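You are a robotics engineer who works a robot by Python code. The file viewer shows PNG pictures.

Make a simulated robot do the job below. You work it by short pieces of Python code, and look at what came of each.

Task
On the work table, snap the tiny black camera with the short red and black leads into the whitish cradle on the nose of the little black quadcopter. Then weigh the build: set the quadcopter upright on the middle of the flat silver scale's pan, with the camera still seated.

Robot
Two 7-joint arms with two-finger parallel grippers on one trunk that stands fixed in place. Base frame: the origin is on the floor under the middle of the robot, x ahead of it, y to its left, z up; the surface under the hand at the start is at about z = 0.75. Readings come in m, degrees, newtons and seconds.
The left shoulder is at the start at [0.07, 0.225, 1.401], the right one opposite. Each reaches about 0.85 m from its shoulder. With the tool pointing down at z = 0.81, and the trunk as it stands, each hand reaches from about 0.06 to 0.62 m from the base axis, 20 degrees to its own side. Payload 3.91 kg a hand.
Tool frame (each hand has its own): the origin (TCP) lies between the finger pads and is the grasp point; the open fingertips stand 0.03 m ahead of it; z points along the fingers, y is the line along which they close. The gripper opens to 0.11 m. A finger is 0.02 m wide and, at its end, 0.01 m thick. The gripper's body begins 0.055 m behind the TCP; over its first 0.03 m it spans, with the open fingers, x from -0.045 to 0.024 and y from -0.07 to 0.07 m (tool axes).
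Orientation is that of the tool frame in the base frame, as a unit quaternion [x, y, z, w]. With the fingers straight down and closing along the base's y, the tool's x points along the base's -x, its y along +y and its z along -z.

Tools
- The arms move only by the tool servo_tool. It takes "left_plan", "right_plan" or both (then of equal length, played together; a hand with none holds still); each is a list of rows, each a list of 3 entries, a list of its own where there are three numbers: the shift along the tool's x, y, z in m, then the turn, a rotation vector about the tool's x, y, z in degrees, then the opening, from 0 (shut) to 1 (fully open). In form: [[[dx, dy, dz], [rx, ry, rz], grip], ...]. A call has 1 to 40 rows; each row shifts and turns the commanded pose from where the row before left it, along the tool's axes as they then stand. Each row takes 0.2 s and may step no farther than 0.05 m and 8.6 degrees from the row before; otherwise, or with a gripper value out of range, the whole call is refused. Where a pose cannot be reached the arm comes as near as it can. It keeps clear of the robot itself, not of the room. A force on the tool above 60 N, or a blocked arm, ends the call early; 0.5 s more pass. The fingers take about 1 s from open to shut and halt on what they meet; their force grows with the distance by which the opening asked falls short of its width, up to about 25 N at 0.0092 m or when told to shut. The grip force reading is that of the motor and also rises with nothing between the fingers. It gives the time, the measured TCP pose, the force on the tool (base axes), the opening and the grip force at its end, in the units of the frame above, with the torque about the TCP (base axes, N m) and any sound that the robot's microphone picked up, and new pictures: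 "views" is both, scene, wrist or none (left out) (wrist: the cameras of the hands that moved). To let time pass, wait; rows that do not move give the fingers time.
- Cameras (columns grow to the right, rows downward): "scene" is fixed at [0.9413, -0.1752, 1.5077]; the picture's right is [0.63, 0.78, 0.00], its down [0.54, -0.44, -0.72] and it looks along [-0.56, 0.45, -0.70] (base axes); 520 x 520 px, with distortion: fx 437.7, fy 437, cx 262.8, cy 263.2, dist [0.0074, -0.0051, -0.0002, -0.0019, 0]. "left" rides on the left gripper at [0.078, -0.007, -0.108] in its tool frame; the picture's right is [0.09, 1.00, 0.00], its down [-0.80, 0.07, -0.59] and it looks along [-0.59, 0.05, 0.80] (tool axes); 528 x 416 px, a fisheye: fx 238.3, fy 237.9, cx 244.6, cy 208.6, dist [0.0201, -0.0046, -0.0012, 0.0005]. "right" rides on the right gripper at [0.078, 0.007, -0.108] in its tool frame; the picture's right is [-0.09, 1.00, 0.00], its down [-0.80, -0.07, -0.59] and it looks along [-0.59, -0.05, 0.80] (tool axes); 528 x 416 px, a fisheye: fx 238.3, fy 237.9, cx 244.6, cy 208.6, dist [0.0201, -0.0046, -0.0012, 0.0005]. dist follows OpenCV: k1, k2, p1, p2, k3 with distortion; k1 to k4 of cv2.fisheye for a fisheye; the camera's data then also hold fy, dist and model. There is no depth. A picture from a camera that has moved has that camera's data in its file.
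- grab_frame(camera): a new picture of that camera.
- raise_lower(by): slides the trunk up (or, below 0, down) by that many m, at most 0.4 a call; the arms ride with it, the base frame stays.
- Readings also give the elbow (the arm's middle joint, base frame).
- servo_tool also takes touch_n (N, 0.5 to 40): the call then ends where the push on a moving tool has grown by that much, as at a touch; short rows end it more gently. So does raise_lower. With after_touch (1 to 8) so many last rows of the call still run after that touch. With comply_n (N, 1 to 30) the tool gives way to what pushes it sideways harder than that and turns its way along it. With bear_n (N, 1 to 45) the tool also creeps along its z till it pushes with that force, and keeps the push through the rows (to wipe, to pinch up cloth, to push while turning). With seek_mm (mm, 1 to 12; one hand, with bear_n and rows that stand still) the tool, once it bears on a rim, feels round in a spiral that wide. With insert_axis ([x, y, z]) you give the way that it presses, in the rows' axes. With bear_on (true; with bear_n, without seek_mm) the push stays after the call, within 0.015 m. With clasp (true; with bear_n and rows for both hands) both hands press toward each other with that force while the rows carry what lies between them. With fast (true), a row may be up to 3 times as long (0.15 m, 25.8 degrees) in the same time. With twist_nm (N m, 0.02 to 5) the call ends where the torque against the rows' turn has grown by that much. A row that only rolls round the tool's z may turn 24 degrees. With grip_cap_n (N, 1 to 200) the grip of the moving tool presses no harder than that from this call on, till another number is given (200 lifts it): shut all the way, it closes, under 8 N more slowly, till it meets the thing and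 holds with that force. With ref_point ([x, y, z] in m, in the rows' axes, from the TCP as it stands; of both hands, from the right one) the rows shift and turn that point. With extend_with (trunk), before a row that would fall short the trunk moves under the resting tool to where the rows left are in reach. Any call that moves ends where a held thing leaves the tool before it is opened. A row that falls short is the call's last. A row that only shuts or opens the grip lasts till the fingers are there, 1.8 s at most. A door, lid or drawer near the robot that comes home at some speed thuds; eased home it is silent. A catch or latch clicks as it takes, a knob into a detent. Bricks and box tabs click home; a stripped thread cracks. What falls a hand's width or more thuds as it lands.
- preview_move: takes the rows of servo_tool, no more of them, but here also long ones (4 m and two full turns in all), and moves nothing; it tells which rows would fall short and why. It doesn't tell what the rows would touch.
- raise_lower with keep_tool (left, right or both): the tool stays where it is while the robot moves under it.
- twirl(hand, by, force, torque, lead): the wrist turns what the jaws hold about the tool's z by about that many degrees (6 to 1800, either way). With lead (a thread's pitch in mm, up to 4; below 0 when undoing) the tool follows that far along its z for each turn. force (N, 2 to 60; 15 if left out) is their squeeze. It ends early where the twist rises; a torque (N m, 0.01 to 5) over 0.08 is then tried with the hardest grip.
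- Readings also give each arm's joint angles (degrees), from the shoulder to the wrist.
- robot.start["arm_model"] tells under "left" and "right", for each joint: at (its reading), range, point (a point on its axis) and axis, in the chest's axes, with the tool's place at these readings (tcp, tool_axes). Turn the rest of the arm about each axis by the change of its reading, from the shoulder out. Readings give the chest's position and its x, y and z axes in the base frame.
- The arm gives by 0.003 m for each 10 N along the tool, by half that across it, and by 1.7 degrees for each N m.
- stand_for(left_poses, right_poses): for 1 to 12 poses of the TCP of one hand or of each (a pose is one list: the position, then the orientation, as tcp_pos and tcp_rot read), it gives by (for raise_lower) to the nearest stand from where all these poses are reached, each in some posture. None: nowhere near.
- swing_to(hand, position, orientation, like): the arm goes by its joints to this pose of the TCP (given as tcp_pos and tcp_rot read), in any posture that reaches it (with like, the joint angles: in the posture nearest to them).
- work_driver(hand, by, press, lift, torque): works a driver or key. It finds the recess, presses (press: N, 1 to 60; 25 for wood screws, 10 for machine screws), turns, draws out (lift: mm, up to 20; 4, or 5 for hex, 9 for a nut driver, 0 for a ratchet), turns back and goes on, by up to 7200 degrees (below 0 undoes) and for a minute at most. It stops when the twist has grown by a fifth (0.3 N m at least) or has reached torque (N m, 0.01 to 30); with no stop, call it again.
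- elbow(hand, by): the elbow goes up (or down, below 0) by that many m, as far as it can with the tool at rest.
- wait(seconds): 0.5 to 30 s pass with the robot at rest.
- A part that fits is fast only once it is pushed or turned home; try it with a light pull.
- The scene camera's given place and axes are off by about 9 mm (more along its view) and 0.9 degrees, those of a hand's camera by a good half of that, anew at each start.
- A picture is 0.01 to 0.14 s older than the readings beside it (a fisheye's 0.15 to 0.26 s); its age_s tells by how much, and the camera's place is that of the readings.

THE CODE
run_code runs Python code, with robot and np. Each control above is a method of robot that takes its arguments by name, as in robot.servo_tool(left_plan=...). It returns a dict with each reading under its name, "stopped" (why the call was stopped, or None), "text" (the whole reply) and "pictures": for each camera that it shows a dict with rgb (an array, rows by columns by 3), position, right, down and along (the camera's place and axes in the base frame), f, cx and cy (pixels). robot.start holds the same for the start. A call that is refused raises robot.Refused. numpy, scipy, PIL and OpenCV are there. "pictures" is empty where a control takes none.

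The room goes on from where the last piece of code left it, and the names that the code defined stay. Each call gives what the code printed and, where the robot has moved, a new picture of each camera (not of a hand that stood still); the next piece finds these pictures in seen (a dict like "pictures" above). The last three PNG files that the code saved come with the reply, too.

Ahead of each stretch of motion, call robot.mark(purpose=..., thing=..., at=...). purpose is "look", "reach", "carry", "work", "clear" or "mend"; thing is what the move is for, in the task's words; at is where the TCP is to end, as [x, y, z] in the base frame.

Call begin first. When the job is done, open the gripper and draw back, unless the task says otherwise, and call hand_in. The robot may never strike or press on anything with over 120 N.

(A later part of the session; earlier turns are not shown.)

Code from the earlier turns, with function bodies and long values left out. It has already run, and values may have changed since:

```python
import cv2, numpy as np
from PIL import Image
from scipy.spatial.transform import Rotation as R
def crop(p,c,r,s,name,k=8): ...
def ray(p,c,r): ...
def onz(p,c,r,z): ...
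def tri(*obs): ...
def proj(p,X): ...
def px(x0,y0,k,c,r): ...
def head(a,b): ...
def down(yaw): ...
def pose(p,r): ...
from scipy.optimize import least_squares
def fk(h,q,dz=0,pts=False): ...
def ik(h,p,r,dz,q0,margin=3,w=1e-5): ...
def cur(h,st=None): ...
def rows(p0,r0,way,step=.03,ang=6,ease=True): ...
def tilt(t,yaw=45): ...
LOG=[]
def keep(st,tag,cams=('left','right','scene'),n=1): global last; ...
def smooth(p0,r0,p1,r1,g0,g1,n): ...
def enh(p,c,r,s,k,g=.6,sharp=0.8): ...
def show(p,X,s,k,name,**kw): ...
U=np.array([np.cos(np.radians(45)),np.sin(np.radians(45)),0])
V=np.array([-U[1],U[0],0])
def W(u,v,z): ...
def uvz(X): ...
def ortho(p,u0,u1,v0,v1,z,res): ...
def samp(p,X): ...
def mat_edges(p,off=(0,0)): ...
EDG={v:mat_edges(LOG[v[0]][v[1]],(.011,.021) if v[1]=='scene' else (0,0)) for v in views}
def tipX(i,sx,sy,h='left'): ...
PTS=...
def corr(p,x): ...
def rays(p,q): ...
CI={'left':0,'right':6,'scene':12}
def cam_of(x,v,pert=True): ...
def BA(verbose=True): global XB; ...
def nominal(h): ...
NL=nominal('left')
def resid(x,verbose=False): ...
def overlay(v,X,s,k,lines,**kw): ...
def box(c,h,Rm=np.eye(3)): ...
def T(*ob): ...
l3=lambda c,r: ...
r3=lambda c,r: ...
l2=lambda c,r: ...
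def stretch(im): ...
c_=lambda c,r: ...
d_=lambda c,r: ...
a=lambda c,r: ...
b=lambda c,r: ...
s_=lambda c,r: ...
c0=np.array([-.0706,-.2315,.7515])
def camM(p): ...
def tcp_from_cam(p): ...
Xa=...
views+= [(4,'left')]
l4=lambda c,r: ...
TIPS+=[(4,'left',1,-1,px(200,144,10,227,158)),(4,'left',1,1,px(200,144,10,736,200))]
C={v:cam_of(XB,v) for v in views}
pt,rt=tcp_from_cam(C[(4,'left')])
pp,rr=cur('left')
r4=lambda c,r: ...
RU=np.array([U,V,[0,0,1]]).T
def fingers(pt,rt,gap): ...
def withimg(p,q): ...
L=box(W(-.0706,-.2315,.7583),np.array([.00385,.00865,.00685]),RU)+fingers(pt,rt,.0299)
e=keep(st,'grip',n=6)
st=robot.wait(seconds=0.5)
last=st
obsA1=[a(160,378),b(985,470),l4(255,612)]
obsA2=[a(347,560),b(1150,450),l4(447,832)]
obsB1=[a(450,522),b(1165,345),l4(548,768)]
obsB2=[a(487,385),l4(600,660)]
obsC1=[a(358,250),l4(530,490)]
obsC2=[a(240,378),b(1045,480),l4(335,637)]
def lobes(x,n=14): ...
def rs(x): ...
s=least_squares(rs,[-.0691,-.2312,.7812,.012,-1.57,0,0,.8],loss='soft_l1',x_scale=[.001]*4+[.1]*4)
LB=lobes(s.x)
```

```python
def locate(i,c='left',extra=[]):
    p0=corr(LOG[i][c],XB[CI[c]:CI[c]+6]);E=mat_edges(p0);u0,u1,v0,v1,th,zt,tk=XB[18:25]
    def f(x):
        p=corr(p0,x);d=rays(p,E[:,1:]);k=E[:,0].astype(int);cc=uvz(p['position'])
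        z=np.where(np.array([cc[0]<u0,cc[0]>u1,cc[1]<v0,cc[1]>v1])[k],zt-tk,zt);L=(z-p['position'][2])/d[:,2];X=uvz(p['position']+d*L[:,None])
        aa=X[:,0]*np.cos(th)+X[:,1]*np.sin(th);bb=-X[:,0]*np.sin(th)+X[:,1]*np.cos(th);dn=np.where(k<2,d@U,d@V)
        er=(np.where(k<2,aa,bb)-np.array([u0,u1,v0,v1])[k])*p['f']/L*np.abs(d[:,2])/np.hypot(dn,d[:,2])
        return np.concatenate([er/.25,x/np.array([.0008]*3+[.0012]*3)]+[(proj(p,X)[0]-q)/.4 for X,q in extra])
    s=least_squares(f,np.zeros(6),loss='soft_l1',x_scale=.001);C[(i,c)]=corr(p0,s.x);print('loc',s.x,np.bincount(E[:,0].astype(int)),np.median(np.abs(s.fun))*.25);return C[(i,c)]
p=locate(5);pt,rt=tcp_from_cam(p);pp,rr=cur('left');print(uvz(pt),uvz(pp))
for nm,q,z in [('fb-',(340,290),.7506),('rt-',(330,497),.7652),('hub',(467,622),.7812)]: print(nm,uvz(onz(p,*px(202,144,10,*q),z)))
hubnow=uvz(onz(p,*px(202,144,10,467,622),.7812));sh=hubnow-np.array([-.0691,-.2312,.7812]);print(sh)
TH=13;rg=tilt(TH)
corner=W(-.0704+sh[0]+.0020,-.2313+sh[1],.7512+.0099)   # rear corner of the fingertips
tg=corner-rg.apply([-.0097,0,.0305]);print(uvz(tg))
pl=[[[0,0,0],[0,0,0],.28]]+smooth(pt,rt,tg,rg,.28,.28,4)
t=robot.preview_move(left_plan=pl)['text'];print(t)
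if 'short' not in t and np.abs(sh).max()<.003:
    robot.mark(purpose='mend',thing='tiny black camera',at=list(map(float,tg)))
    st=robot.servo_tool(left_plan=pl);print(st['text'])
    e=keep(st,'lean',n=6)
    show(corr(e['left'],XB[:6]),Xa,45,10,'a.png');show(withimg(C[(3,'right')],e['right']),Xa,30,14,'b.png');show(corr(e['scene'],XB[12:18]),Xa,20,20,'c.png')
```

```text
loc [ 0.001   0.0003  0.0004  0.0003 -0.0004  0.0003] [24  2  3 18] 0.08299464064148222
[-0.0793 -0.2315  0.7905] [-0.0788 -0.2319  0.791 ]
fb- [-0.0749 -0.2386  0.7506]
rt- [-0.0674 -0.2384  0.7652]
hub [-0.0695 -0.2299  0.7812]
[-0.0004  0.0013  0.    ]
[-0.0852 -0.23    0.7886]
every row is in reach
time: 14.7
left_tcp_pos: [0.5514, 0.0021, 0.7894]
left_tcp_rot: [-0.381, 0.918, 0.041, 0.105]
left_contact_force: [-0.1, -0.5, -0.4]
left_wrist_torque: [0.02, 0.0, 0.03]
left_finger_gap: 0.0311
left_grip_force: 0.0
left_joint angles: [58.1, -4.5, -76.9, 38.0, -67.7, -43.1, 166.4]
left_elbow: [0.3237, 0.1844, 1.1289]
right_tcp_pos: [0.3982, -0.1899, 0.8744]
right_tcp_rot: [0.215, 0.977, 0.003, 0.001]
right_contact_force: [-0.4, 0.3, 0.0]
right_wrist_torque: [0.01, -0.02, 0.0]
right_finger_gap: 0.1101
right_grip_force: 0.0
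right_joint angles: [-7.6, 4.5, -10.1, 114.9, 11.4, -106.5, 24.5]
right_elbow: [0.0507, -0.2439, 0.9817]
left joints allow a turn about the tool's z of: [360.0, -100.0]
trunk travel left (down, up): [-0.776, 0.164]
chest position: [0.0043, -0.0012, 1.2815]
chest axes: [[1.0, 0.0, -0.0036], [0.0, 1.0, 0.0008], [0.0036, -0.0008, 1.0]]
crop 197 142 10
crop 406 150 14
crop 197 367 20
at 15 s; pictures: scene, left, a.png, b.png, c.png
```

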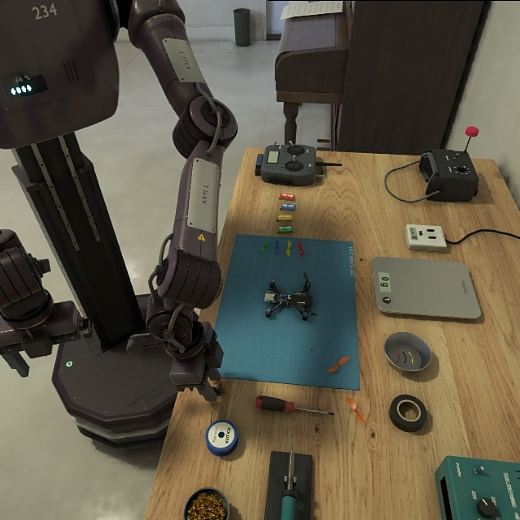

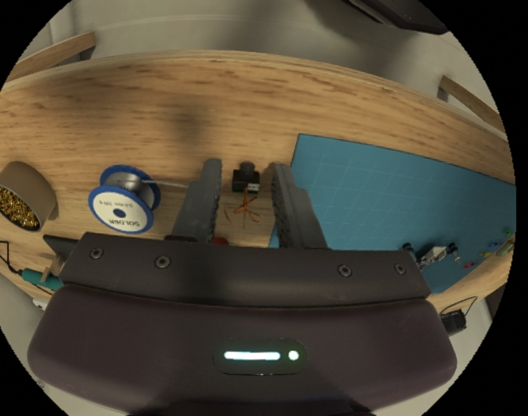

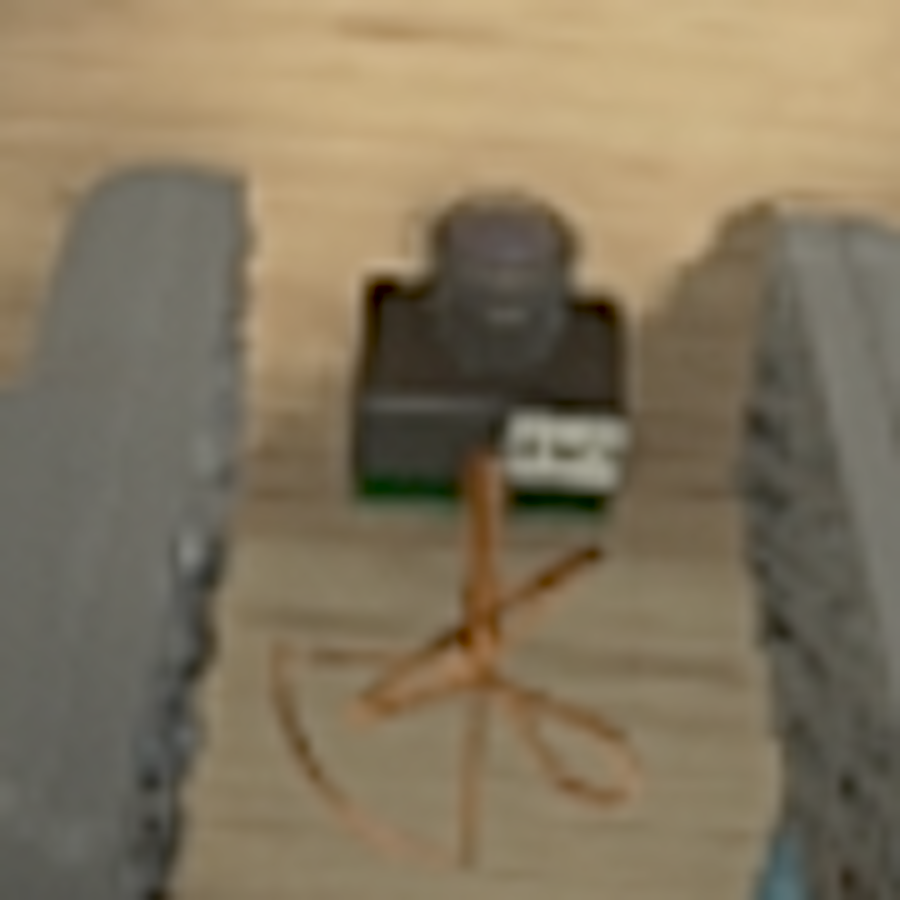

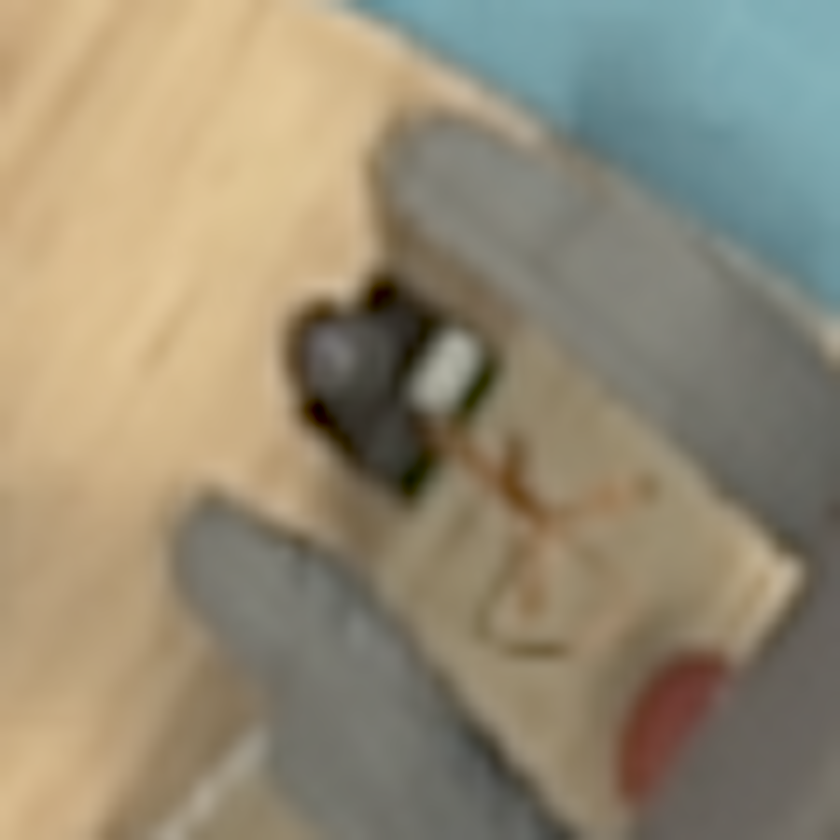

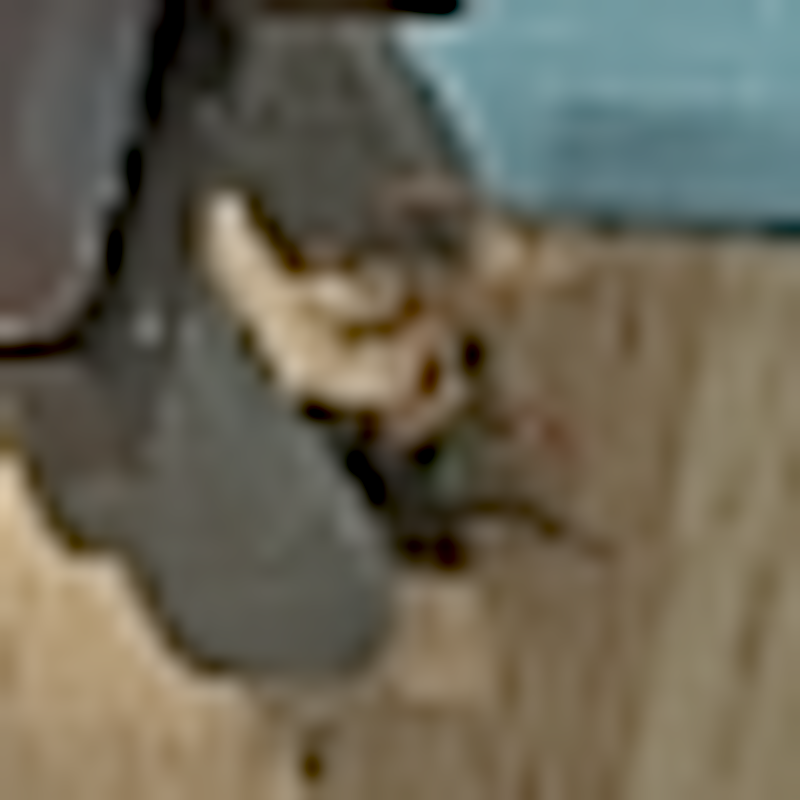

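```python
p=locate(6);pt,rt=tcp_from_cam(p);pp,rr=cur('left');print(uvz(pt),uvz(pp))
l6=lambda c,r:((6,'left'),px(197,142,10,c,r));l5=lambda c,r:((5,'left'),px(202,144,10,c,r))
print('fb-',T(l6(367,274),l5(340,290),r4(296,408)))
print('fb+',T(l6(619,296),r4(385,267)))
print('rt-',T(l6(353,501),l5(330,497),r4(415,508)))
print('ft-',T(l6(356,393),l5(335,377)))
print('hub',T(l6(479,674),l5(467,622),r4(553,528)))
print('label',T(l6(565,452),l5(540,435),r4(446,370)))
print('tip -v front',T(l6(245,176),r4(205,488)))
print('tip +v front',T(l6(772,218),r4(378,180)))
for L in fingers(pt,rt,.0311): print(uvz(L))
L=box(W(-.0708,-.2300,.7575),np.array([.00385,.00865,.0063]),RU)+fingers(pt,rt,.0311)
Image.fromarray(np.hstack([overlay((6,'left'),Xa,35,10,L),overlay(withimg(C[(3,'right')],e['right']),Xa,25,14,L)])).save('a.png')
```

```text
loc [-0.0005 -0.0001  0.0002 -0.0002 -0.0018  0.0016] [22  1  6  6] 0.11507966759202067
[-0.0852 -0.2298  0.7897] [-0.0859 -0.2293  0.7894]
fb- (array([-0.0755, -0.2384,  0.7525]), [0.0006, 0.0004, 0.0008])
fb+ (array([-0.0737, -0.2216,  0.7514]), [0.0004, 0.0004])
rt- (array([-0.0679, -0.2384,  0.7663]), [0.0004, 0.0002, 0.0003])
ft- (array([-0.0768, -0.2388,  0.7659]), [0.0002, 0.0002])
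hub (array([-0.0712, -0.2301,  0.7837]), [0.0004, 0.0002, 0.0005])
label (array([-0.0725, -0.2253,  0.7646]), [0.0006, 0.0002, 0.0003])
tip -v front (array([-0.0884, -0.2468,  0.7594]), [0.0002, 0.0002])
tip +v front (array([-0.0857, -0.2136,  0.756 ]), [0.0001, 0.0001])
[[-0.0945 -0.2465  0.7877]
 [-0.0879 -0.2467  0.7587]
 [-0.0694 -0.2467  0.763 ]
 [-0.076  -0.2465  0.7919]]
[[-0.0945 -0.2131  0.7875]
 [-0.0878 -0.2133  0.7586]
 [-0.0693 -0.2133  0.7628]
 [-0.0759 -0.2131  0.7917]]
crop 208 152 10
crop 411 155 14
at 15 s; pictures: a.png
```

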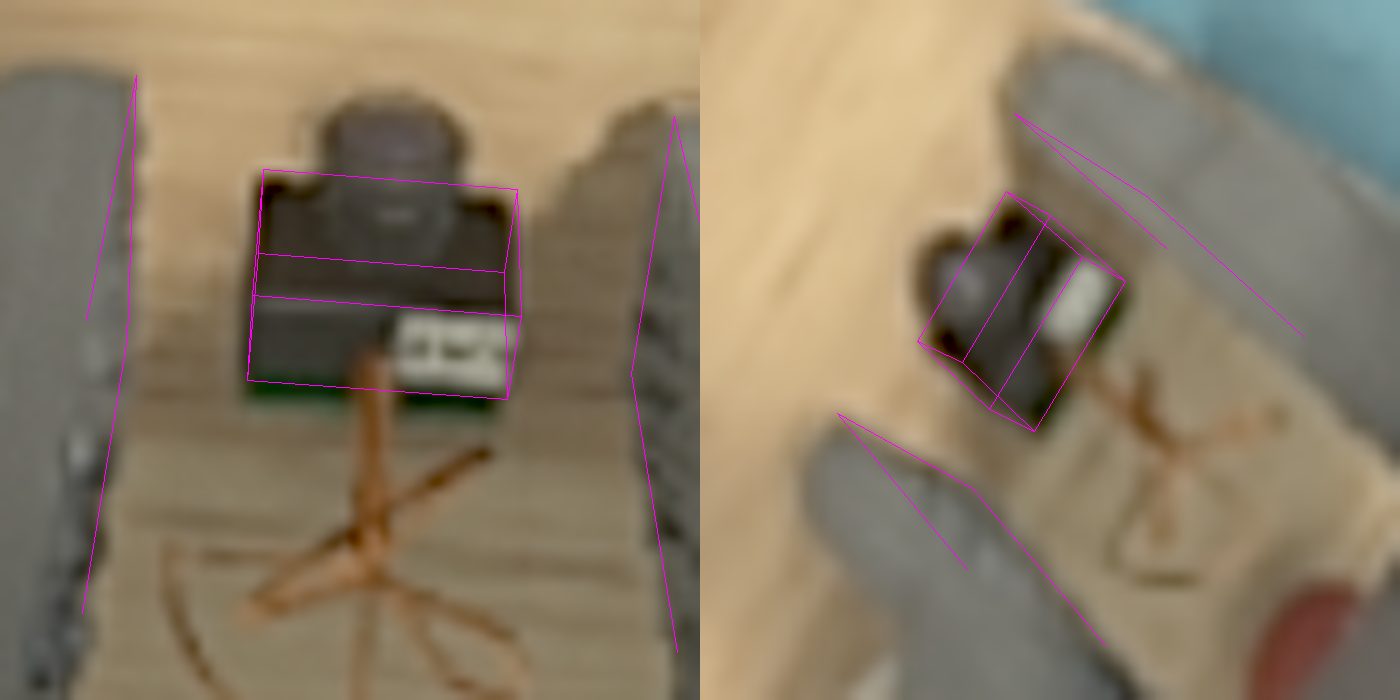

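```python
pp,rr=cur('left')
d=rr.inv().apply(U*.0004+[0,0,-.001])
robot.mark(purpose='reach',thing='tiny black camera',at=list(map(float,pp+U*.0004+[0,0,-.001])))
st=robot.servo_tool(left_plan=[[list(map(float,d)),[0,0,0],.24],[[0,0,0],[0,0,0],0.],[[0,0,0],[0,0,0],0.]],grip_cap_n=7);print(st['text'])
e=keep(st,'grip2',n=6)
show(corr(e['left'],XB[:6]),Xa,45,10,'a.png');show(withimg(C[(3,'right')],e['right']),Xa,30,14,'b.png');show(corr(e['scene'],XB[12:18]),Xa,20,20,'c.png')
```

```text
time: 16.5
left_tcp_pos: [0.553, 0.0028, 0.7886]
left_tcp_rot: [-0.38, 0.918, 0.04, 0.105]
left_contact_force: [0.0, -0.1, 0.1]
left_mean force: [-0.17, -0.19, -0.31]
left_wrist_torque: [-0.01, 0.0, -0.03]
left_finger_gap: 0.0176
left_grip_force: 6.7
left_joint angles: [58.0, -4.4, -77.0, 38.1, -67.2, -43.1, 166.2]
left_elbow: [0.3227, 0.1851, 1.1284]
right_tcp_pos: [0.3983, -0.1898, 0.8745]
right_tcp_rot: [0.215, 0.977, 0.003, 0.001]
right_contact_force: [1.2, -0.9, -0.1]
right_mean force: [-0.22, -0.13, 0.09]
right_wrist_torque: [0.0, 0.01, -0.02]
right_finger_gap: 0.1101
right_grip_force: 0.2
right_joint angles: [-7.6, 4.5, -10.1, 114.9, 11.4, -106.5, 24.5]
right_elbow: [0.0507, -0.2439, 0.9817]
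left joints allow a turn about the tool's z of: [360.0, -100.0]
trunk travel left (down, up): [-0.776, 0.164]
chest position: [0.0044, -0.0011, 1.2815]
chest axes: [[1.0, 0.0, -0.0037], [0.0, 1.0, 0.0007], [0.0037, -0.0007, 1.0]]
crop 199 144 10
crop 406 150 14
crop 197 367 20
at 17 s; pictures: scene, left, a.png, b.png, c.png
```

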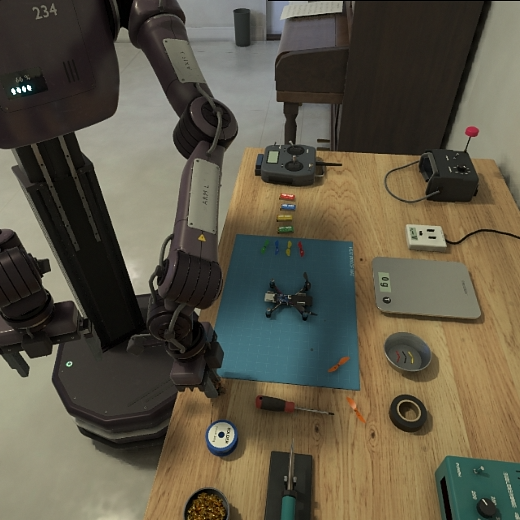

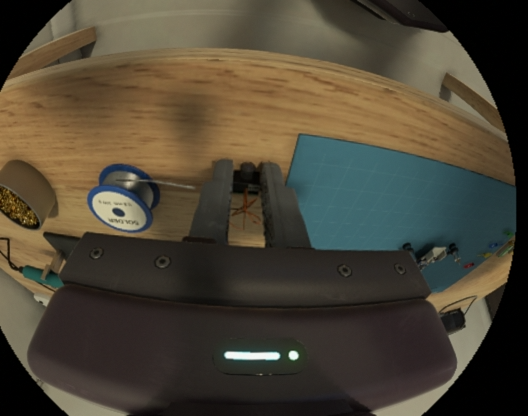

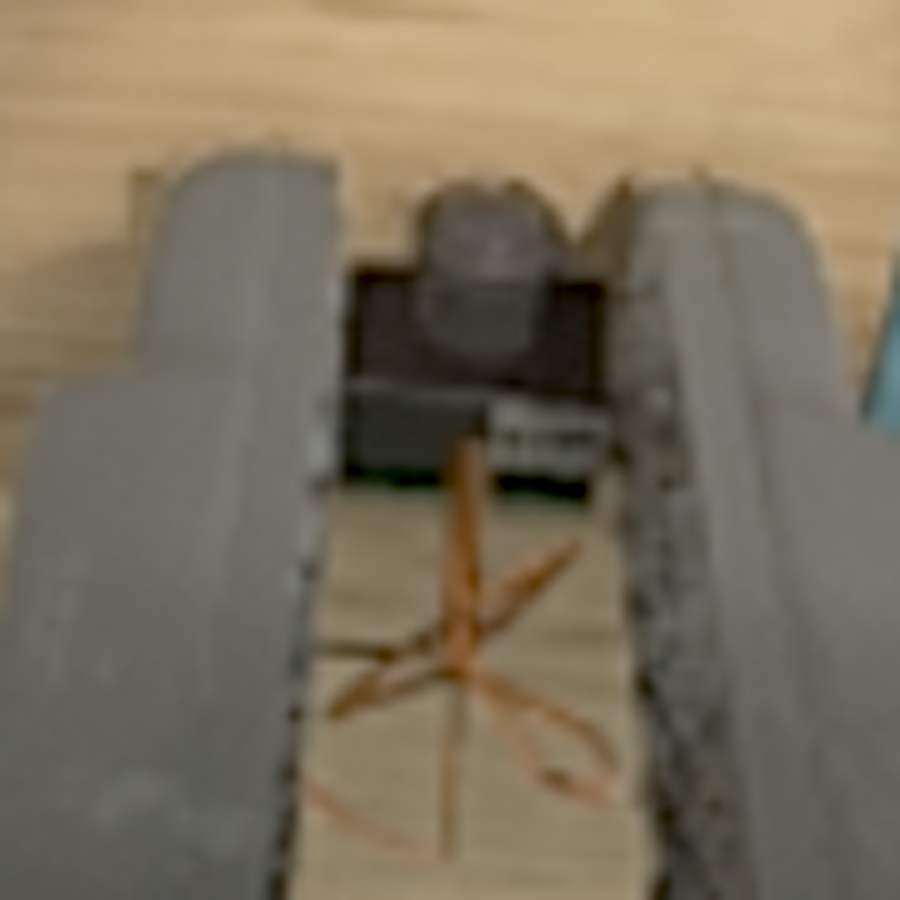

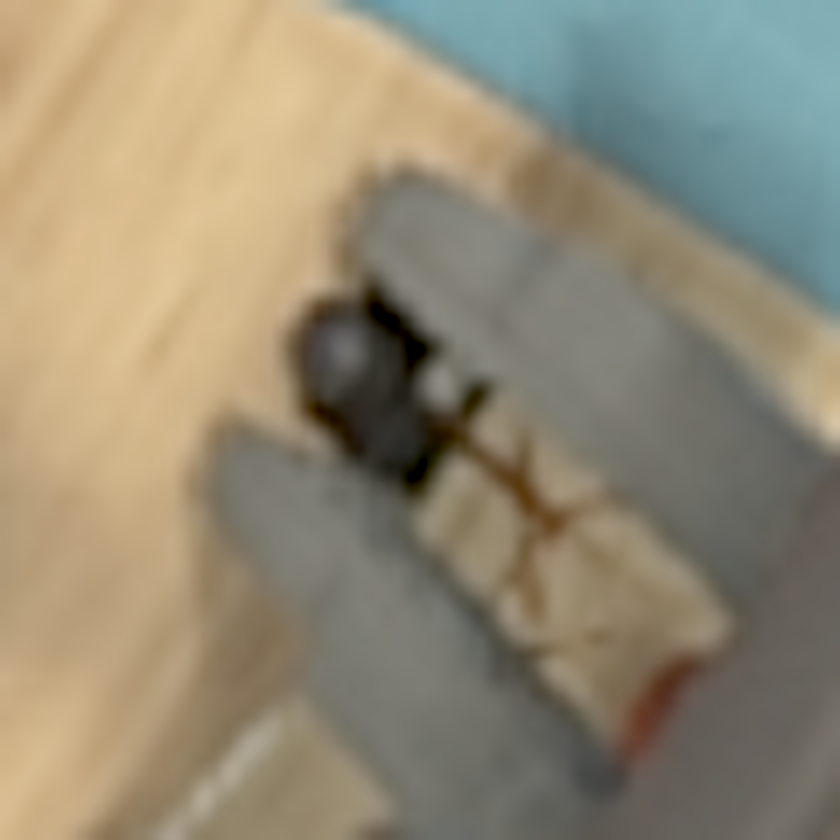

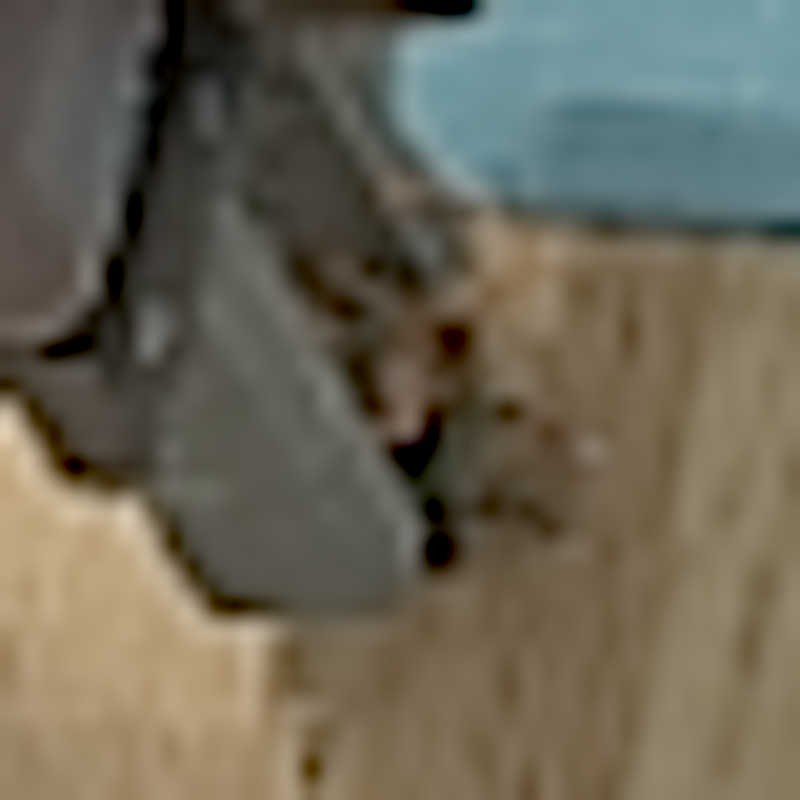

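```python
p=locate(7);PG,RG=tcp_from_cam(p);pp,rr=cur('left');print(uvz(PG),uvz(pp))
q0=np.array(last['left_joint angles'])
for dz in [-.12,-.09,-.06,-.04,-.02,0]:
  for nm,X in [('lift',pp+[0,0,dz+.12]),('hi',W(-.011,-.0014,.83)),('seat',W(-.011,-.0014,.803))]:
    q,er=ik('left',X,tilt(13),dz,q0,margin=8);print(dz,nm,q.round(),round(er,4))
```

```text
loc [ 0.0013  0.0006  0.0002 -0.0001  0.0002 -0.0009] [21  2  4  6] 0.14126824929893547
[-0.0848 -0.2293  0.789 ] [-0.0843 -0.23    0.7886]
-0.12 lift [ 58.  -6. -76.  34. -66. -43. 164.] 0.0
-0.12 hi [ 30.  43. -50.  97. -76. -53. 164.] 0.0189
-0.12 seat [ 31.  39. -52.  92. -76. -55. 164.] 0.0063
-0.09 lift [ 58.  -6. -76.  34. -66. -43. 164.] 0.0
-0.09 hi [ 31.  39. -52.  92. -76. -55. 164.] 0.0049
-0.09 seat [ 35.  39. -62.  88. -70. -51. 164.] 0.0
-0.06 lift [ 58.  -6. -76.  34. -66. -43. 164.] 0.0
-0.06 hi [ 36.  40. -64.  87. -69. -50. 164.] 0.0
-0.06 seat [ 41.  39. -75.  83. -61. -45. 164.] 0.0
-0.04 lift [ 58.  -6. -76.  34. -66. -43. 164.] 0.0
-0.04 hi [ 40.  40. -73.  85. -63. -47. 164.] 0.0
-0.04 seat [ 44.  38. -82.  80. -56. -42. 164.] 0.0
-0.02 lift [ 58.  -6. -76.  34. -66. -43. 164.] 0.0
-0.02 hi [ 43.  39. -80.  81. -58. -43. 164.] 0.0
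-0.02 seat [ 45.  36. -85.  76. -52. -41. 162.] 0.0
0 lift [ 58.  -6. -76.  34. -66. -43. 164.] 0.0
0 hi [ 45.  37. -85.  78. -53. -41. 163.] 0.0
0 seat [ 44.  34. -88.  72. -48. -39. 160.] 0.0
at 17 s; pictures: none, as the robot has not moved
```

```python
robot.mark(purpose='carry',thing='tiny black camera',at=[0.553,0.0028,0.8486])
st=robot.servo_tool(left_plan=[[[0,0,0],[0,0,0],0.]]*2,grip_cap_n=18);print(st['left_finger_gap'],st['left_grip_force'],st['stopped'])
e=keep(st,'firm',n=6)
if st['left_finger_gap']>.015:
    st=robot.raise_lower(by=.06);print(st['text'])
    e=keep(st,'lifted',n=6)
Image.fromarray(np.hstack([enh(LOG[-2]['left'],245,192,40,10)[0],enh(LOG[-1]['left'],245,192,40,10)[0]])).save('a.png')
show(corr(e['scene'],XB[12:18]),Xa+[0,0,.06],20,20,'c.png')
```

```text
0.0172 14.2 None
time: 19.4
left_tcp_pos: [0.5512, 0.0028, 0.8463]
left_tcp_rot: [-0.38, 0.918, 0.042, 0.104]
left_contact_force: [-0.6, 0.3, 0.8]
left_wrist_torque: [0.01, -0.01, -0.01]
left_finger_gap: 0.0051
left_grip_force: 0.1
left_joint angles: [57.4, -4.5, -75.7, 37.7, -67.1, -44.3, 165.0]
left_elbow: [0.3244, 0.1846, 1.1857]
right_tcp_pos: [0.4006, -0.1906, 0.9357]
right_tcp_rot: [0.215, 0.977, 0.003, 0.001]
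right_contact_force: [0.0, -0.1, 1.1]
right_wrist_torque: [0.01, -0.03, -0.01]
right_finger_gap: 0.1101
right_grip_force: 0.1
right_joint angles: [-7.5, 4.6, -10.2, 114.9, 11.7, -106.5, 24.3]
right_elbow: [0.0476, -0.2443, 1.0444]
trunk travel left (down, up): [-0.837, 0.103]
chest position: [0.0055, -0.0018, 1.3409]
chest axes: [[1.0, 0.0, -0.0036], [0.0, 1.0, 0.0007], [0.0036, -0.0007, 1.0]]
stopped: the held thing left the tool; the commanded pose is now the measured one
crop 205 152 10
crop 205 152 10
crop 195 350 20
at 20 s; pictures: scene, right, left, a.png, c.png
```

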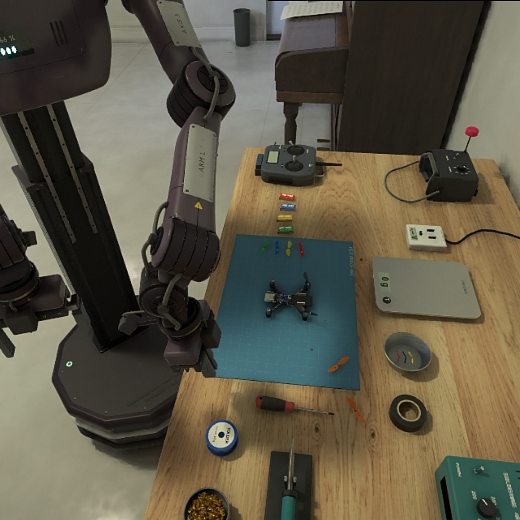

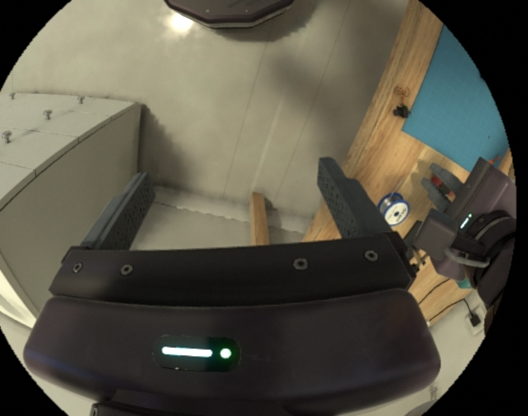

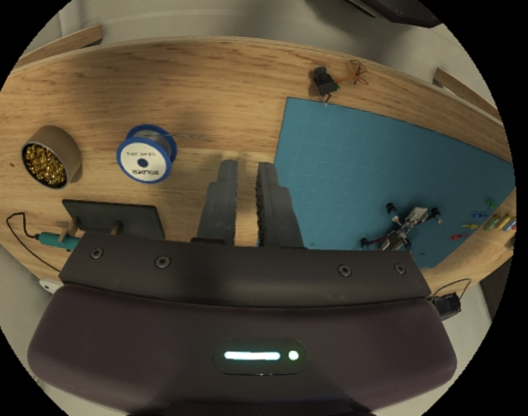

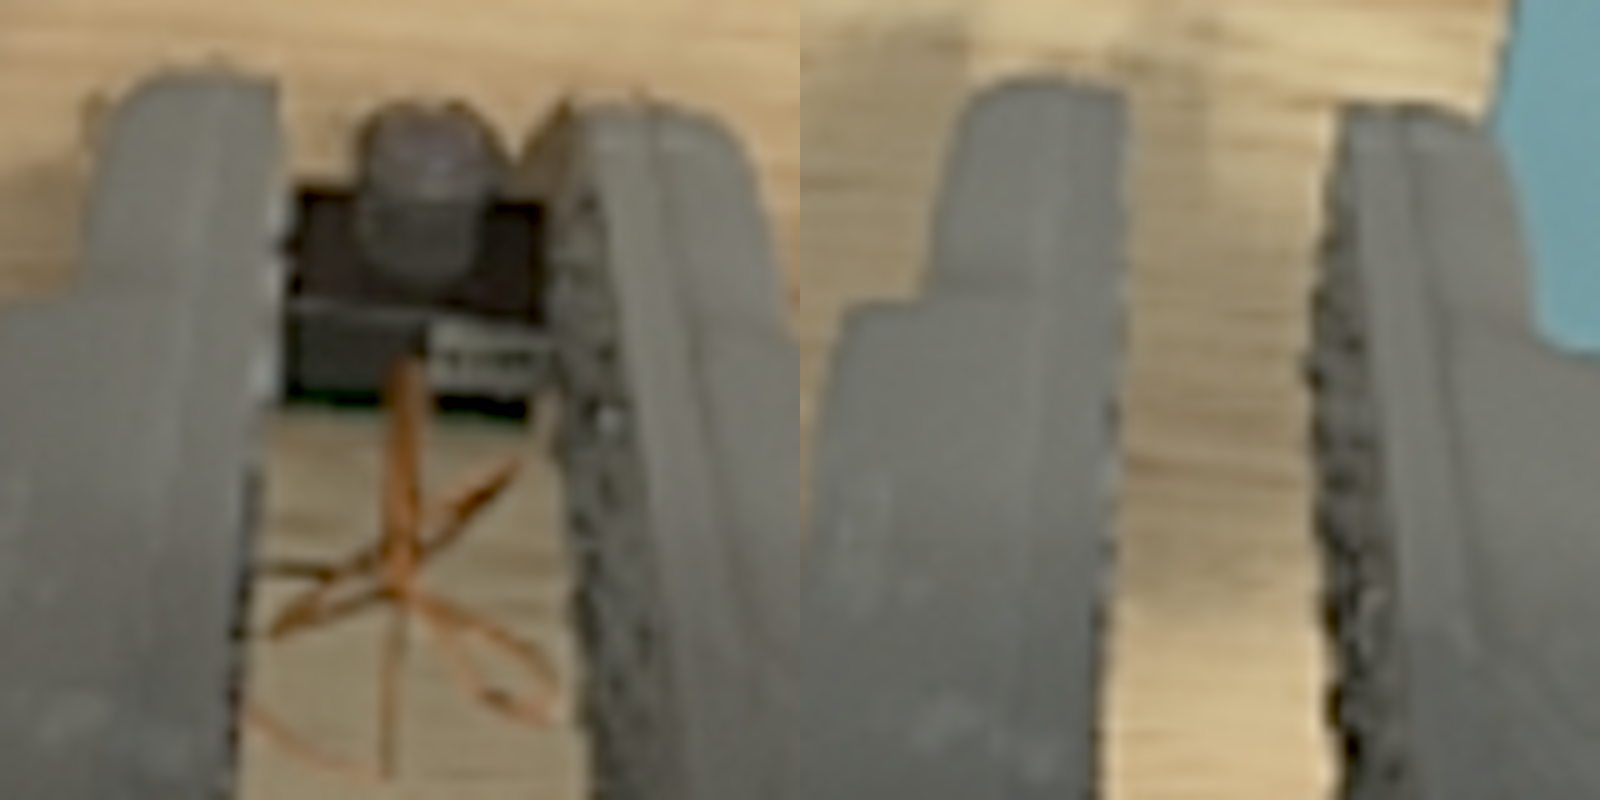

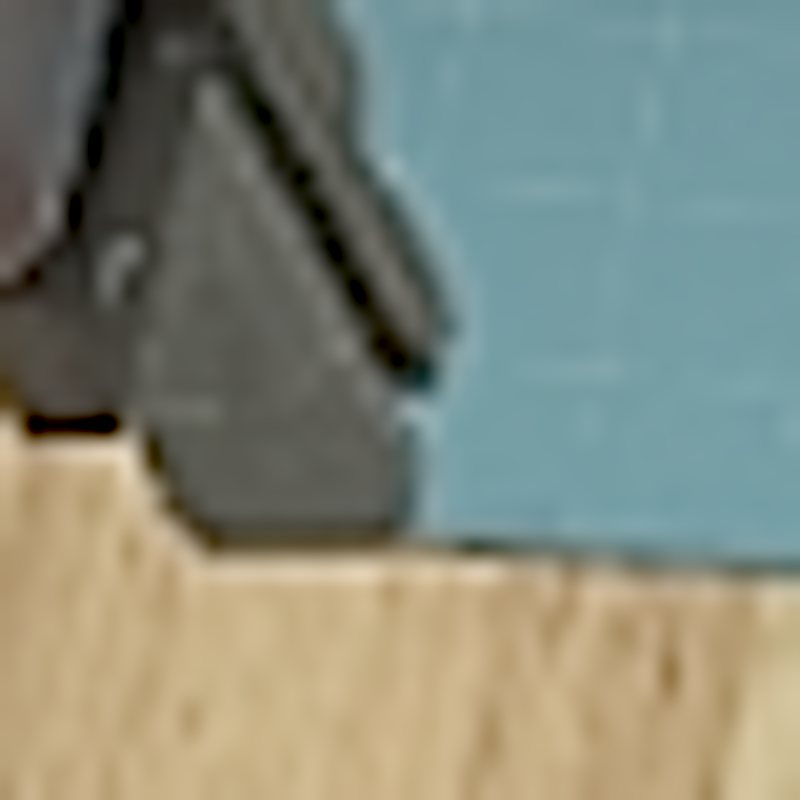

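```python
st=robot.wait(seconds=0.5);print(st['left_finger_gap'],st['left_tcp_pos'],st['right_tcp_pos'])
e=keep(st,'fallen',n=8);i=len(LOG)-1;print(i)
pL=locate(i);pR=locate(i,'right')
X,er=tri((pL,325,84),(pR,403,111));print(uvz(X),er)
Xf=X+V*.012
show(pL,Xf,36,12,'a.png',sharp=1.2);show(pR,Xf,22,20,'b.png',sharp=1.2)
print(np.abs(LOG[-1]['left']['flt']-LOG[-2]['left']['flt'])[55:110,300:375].max())
```

```text
0.0 [0.5509, 0.0025, 0.846] [0.4006, -0.1906, 0.9357]
10
loc [ 0.0003  0.      0.0003 -0.0005  0.0002 -0.0009] [29  2  9 27] 0.06881663028893706
loc [ 0.0009 -0.     -0.0006  0.0003  0.0003  0.0008] [15  3 29] 0.051199299949427304
[-0.1261 -0.1757  0.7613] [0.0003, 0.0003]
crop 303 51 12
crop 384 81 20
40.58333
at 20 s; pictures: scene, left, a.png, b.png
```

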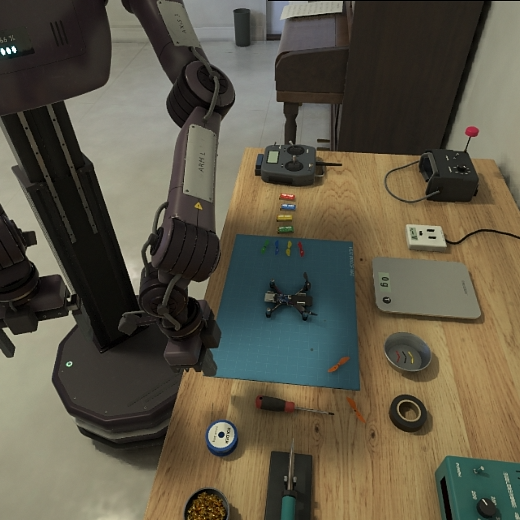

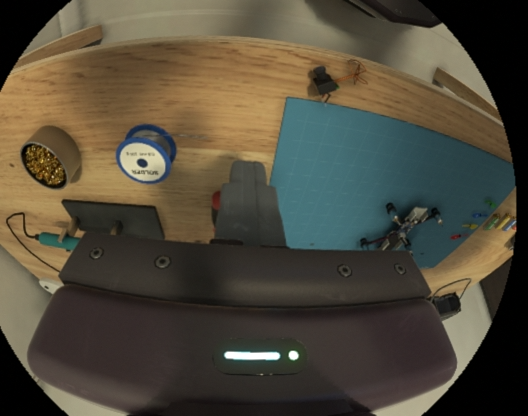

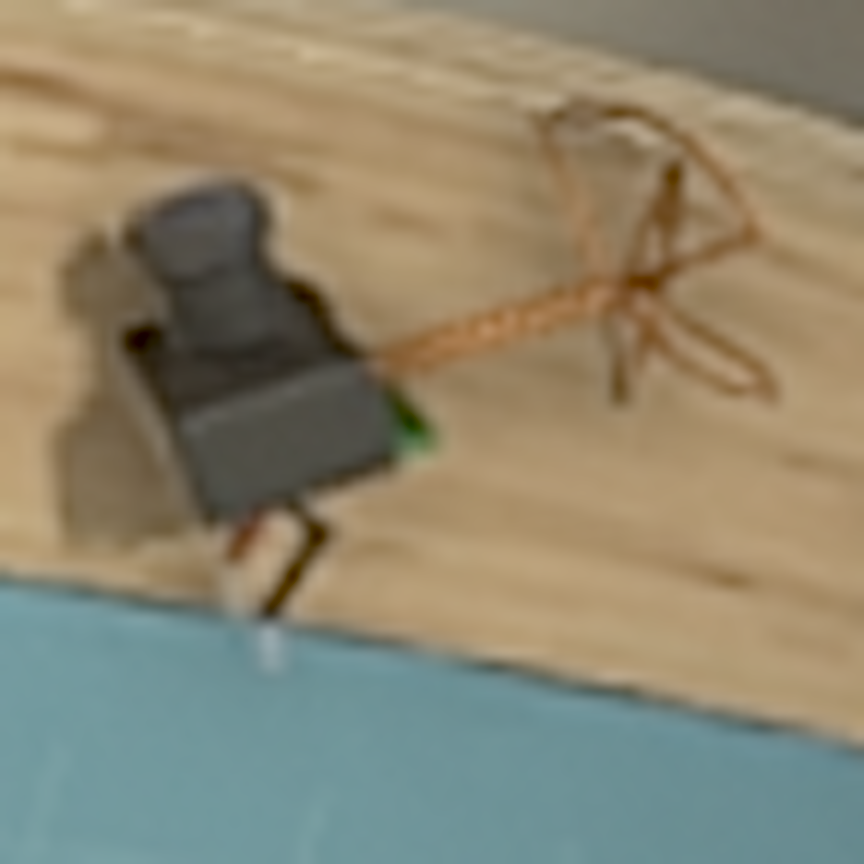

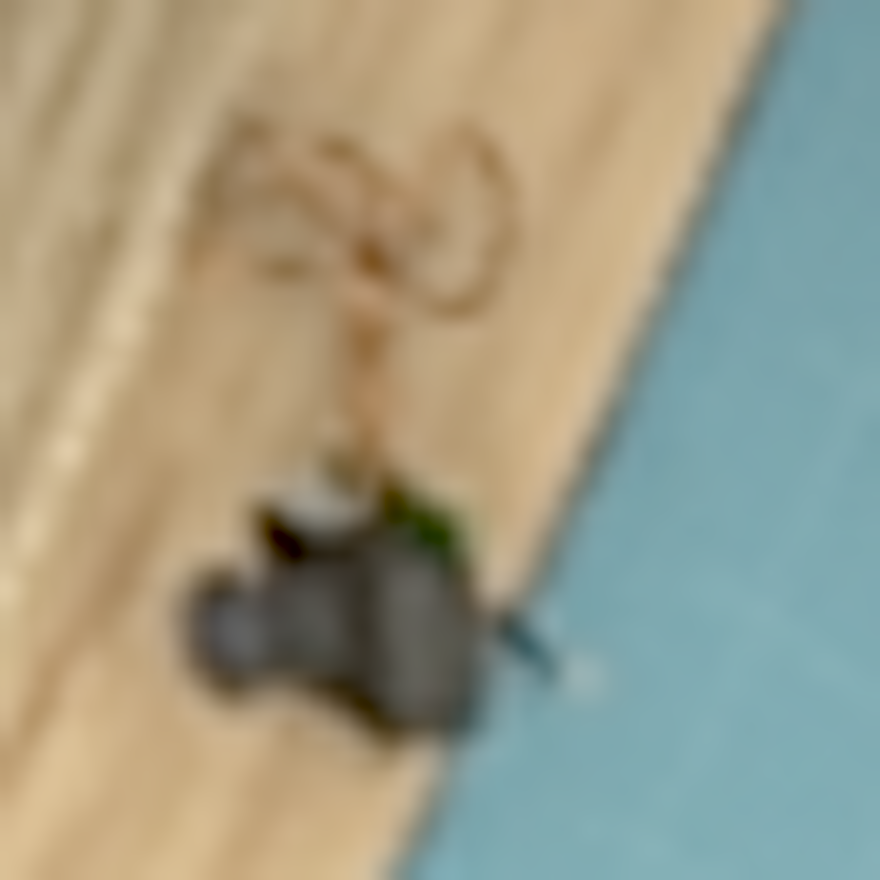

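```python
lA=lambda c,r:((10,'left'),px(303,51,12,c,r));rA=lambda c,r:((10,'right'),px(384,81,20,c,r))
l7=lambda c,r:((7,'left'),px(199,144,10,c,r))
def mpts(s):
    d,w,h,hx,hz,r,px_,pz=s[:8]
    m={'fb-':[0,-w/2,0],'fb+':[0,w/2,0],'ft-':[0,-w/2,h],'ft+':[0,w/2,h],'rb-':[d,-w/2,0],'rt-':[d,-w/2,h],'hub':[hx,0,hz],'pcb-':[px_,-w/2+.3,pz]}
    for k,n in enumerate('ABC'):
        a1=-np.pi/2+k*2*np.pi/3;a2=a1+np.pi/2
        m[n+'1']=[hx+r*np.cos(a1),r*np.sin(a1),hz];m[n+'2']=[hx+r*.707*np.cos(a2),r*.707*np.sin(a2),hz+r*.707]
    return {k:np.array(v)/1000 for k,v in m.items()}
OB=[{'fb+':PTS['fb+'],'fb-':PTS['fb-'],'pcb-':PTS['rt-'],'hub':PTS['hub'],'ft-':[l4(330,385),l3(355,402)],'A1':obsA1,'A2':obsA2,'B1':obsB1[:1]+obsB1[2:],'B2':obsB2,'C2':obsC2},
{'fb-':[l6(367,274)],'fb+':[l6(619,296),r4(385,267)],'pcb-':[l6(353,501),r4(415,508)],'ft-':[l6(356,393)],'hub':[l6(479,674),r4(553,528)],'A1':[l6(277,650)],'A2':[l6(467,865)],'C1':[l6(605,550)],'C2':[l6(352,718)]},
{'fb-':[lA(176,418),rA(385,742)],'ft-':[lA(358,352),rA(372,555)],'rt-':[lA(398,460),rA(465,555)],'rb-':[lA(208,527),rA(478,740)],'fb+':[lA(119,335)],'ft+':[lA(305,272),rA(250,505)],'pcb-':[lA(438,442)],'hub':[lA(628,285),rA(368,280)],'C1':[lA(543,123)],'C2':[lA(758,238)],'B2':[lA(675,160)],'B1':[lA(620,402)],'A1':[lA(643,352)],'A2':[lA(775,398)]}]
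def opose(x,j): y=x[8+6*j:14+6*j];return W(*(y[:3]/1000)),R.from_matrix(RU)*R.from_euler('ZYX',y[3:],degrees=True)
def rs(x,vb=False):
    m=mpts(x);r=[]
    for j,ob in enumerate(OB):
        t,Q=opose(x,j)
        for n,l in ob.items():
            for v,q in l:
                er=proj(C[v],t+Q.apply(m[n]))[0]-q;r+=list(er)
                if vb and np.abs(er).max()>.7: print(j,n,v,er)
    return np.r_[r,x[12:14]*5,x[18:20]*5]
s=least_squares(rs,[6.5,17.5,12,5,30,12,7.5,14,-74.4,-231.3,751.2,0,0,0,-74.4,-230,751.2,0,0,0,-128,-183,760,20,0,-90],loss='soft_l1');XM=s.x;rs(XM,True)
print(XM[:8].round(2));print(XM[8:].reshape(3,6).round(1))
def model(t,Q,sh=None,lens=(9.8,4.3,6.0)):
    d,w,h,hx,hz,r,px_,pz=XM[:8];L=box([d/2,0,h/2],np.array([d,w,h])/2)
    an=np.linspace(0,2*np.pi,20)
    L.append(np.c_[-lens[0]+0*an,lens[1]*np.cos(an),lens[2]+lens[1]*np.sin(an)]);L.append([[hx,0,h],[hx,0,hz]])
    m=mpts(XM)
    for n in 'ABC':
        hb=m['hub']*1000;a1=m[n+'1']*1000-hb;a2=m[n+'2']*1000-hb
        L.append([hb]+[hb+a1*np.cos(u)+a2*np.sin(u) for u in np.linspace(0,np.pi/2,10)]+[hb])
    return [t+Q.apply(np.array(l)/1000) for l in L]
tF,QF=opose(XM,2)
Image.fromarray(np.hstack([overlay((10,'left'),Xf,36,12,model(tF,QF)),overlay((10,'right'),Xf,24,18,model(tF,QF))])).save('a.png')
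t1,Q1=opose(XM,1);pt,rt=tcp_from_cam(C[(6,'left')])
for L in fingers(pt,rt,.0176): print((Q1.inv().apply(np.array(L)-t1)*1000).round(1))
for nm,ob in [('bend',[lA(320,535),rA(512,622)]),('tip',[lA(272,660),rA(585,678)])]:
    X,er=T(*ob);print(nm,(QF.inv().apply(W(*X)-tF)*1000).round(1),er)
o,m=enh(LOG[10]['left'],248,200,50,9);Image.fromarray(o).save('b.png')
```

```text
0 hub (4, 'left') [ 0.0698 -0.7389]
0 A1 (3, 'right') [-0.1377  0.796 ]
0 B1 (3, 'left') [-0.7466 -0.1119]
0 B2 (3, 'left') [-0.7846 -0.0631]
0 C2 (3, 'left') [-0.8169  0.3122]
1 fb+ (6, 'left') [ 0.7089 -0.1243]
1 hub (6, 'left') [ 0.0627 -0.7872]
1 hub (3, 'right') [-0.7911 -0.338 ]
2 ft- (10, 'right') [0.7242 0.8492]
2 hub (10, 'left') [-1.3641  0.7772]
2 A1 (10, 'left') [2.3306 0.2365]
2 A2 (10, 'left') [-0.7647 -1.703 ]
[ 7.45 17.53 12.23  4.75 30.06 12.09  7.17 14.89]
[[ -74.4 -231.2  751.1   -0.5   -0.    -0. ]
 [ -74.8 -230.2  751.8   -0.8   -0.    -0. ]
 [-125.9 -183.3  758.7   32.7   -2.4  -87.1]]
crop 303 51 12
crop 382 79 18
[[-19.6  -9.8  35.8]
 [-13.   -9.9   6.8]
 [  5.6  -9.7  11.1]
 [ -1.1  -9.6  40. ]]
[[-19.8  10.1  35.7]
 [-13.2  10.    6.8]
 [  5.3  10.2  11. ]
 [ -1.3  10.3  39.9]]
bend [11.7 -6.6  6.4] [0.0001, 0.0001]
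tip [19.4 -5.   0.8] [0.0002, 0.0002]
crop 198 150 9
at 20 s; pictures: a.png, b.png
```

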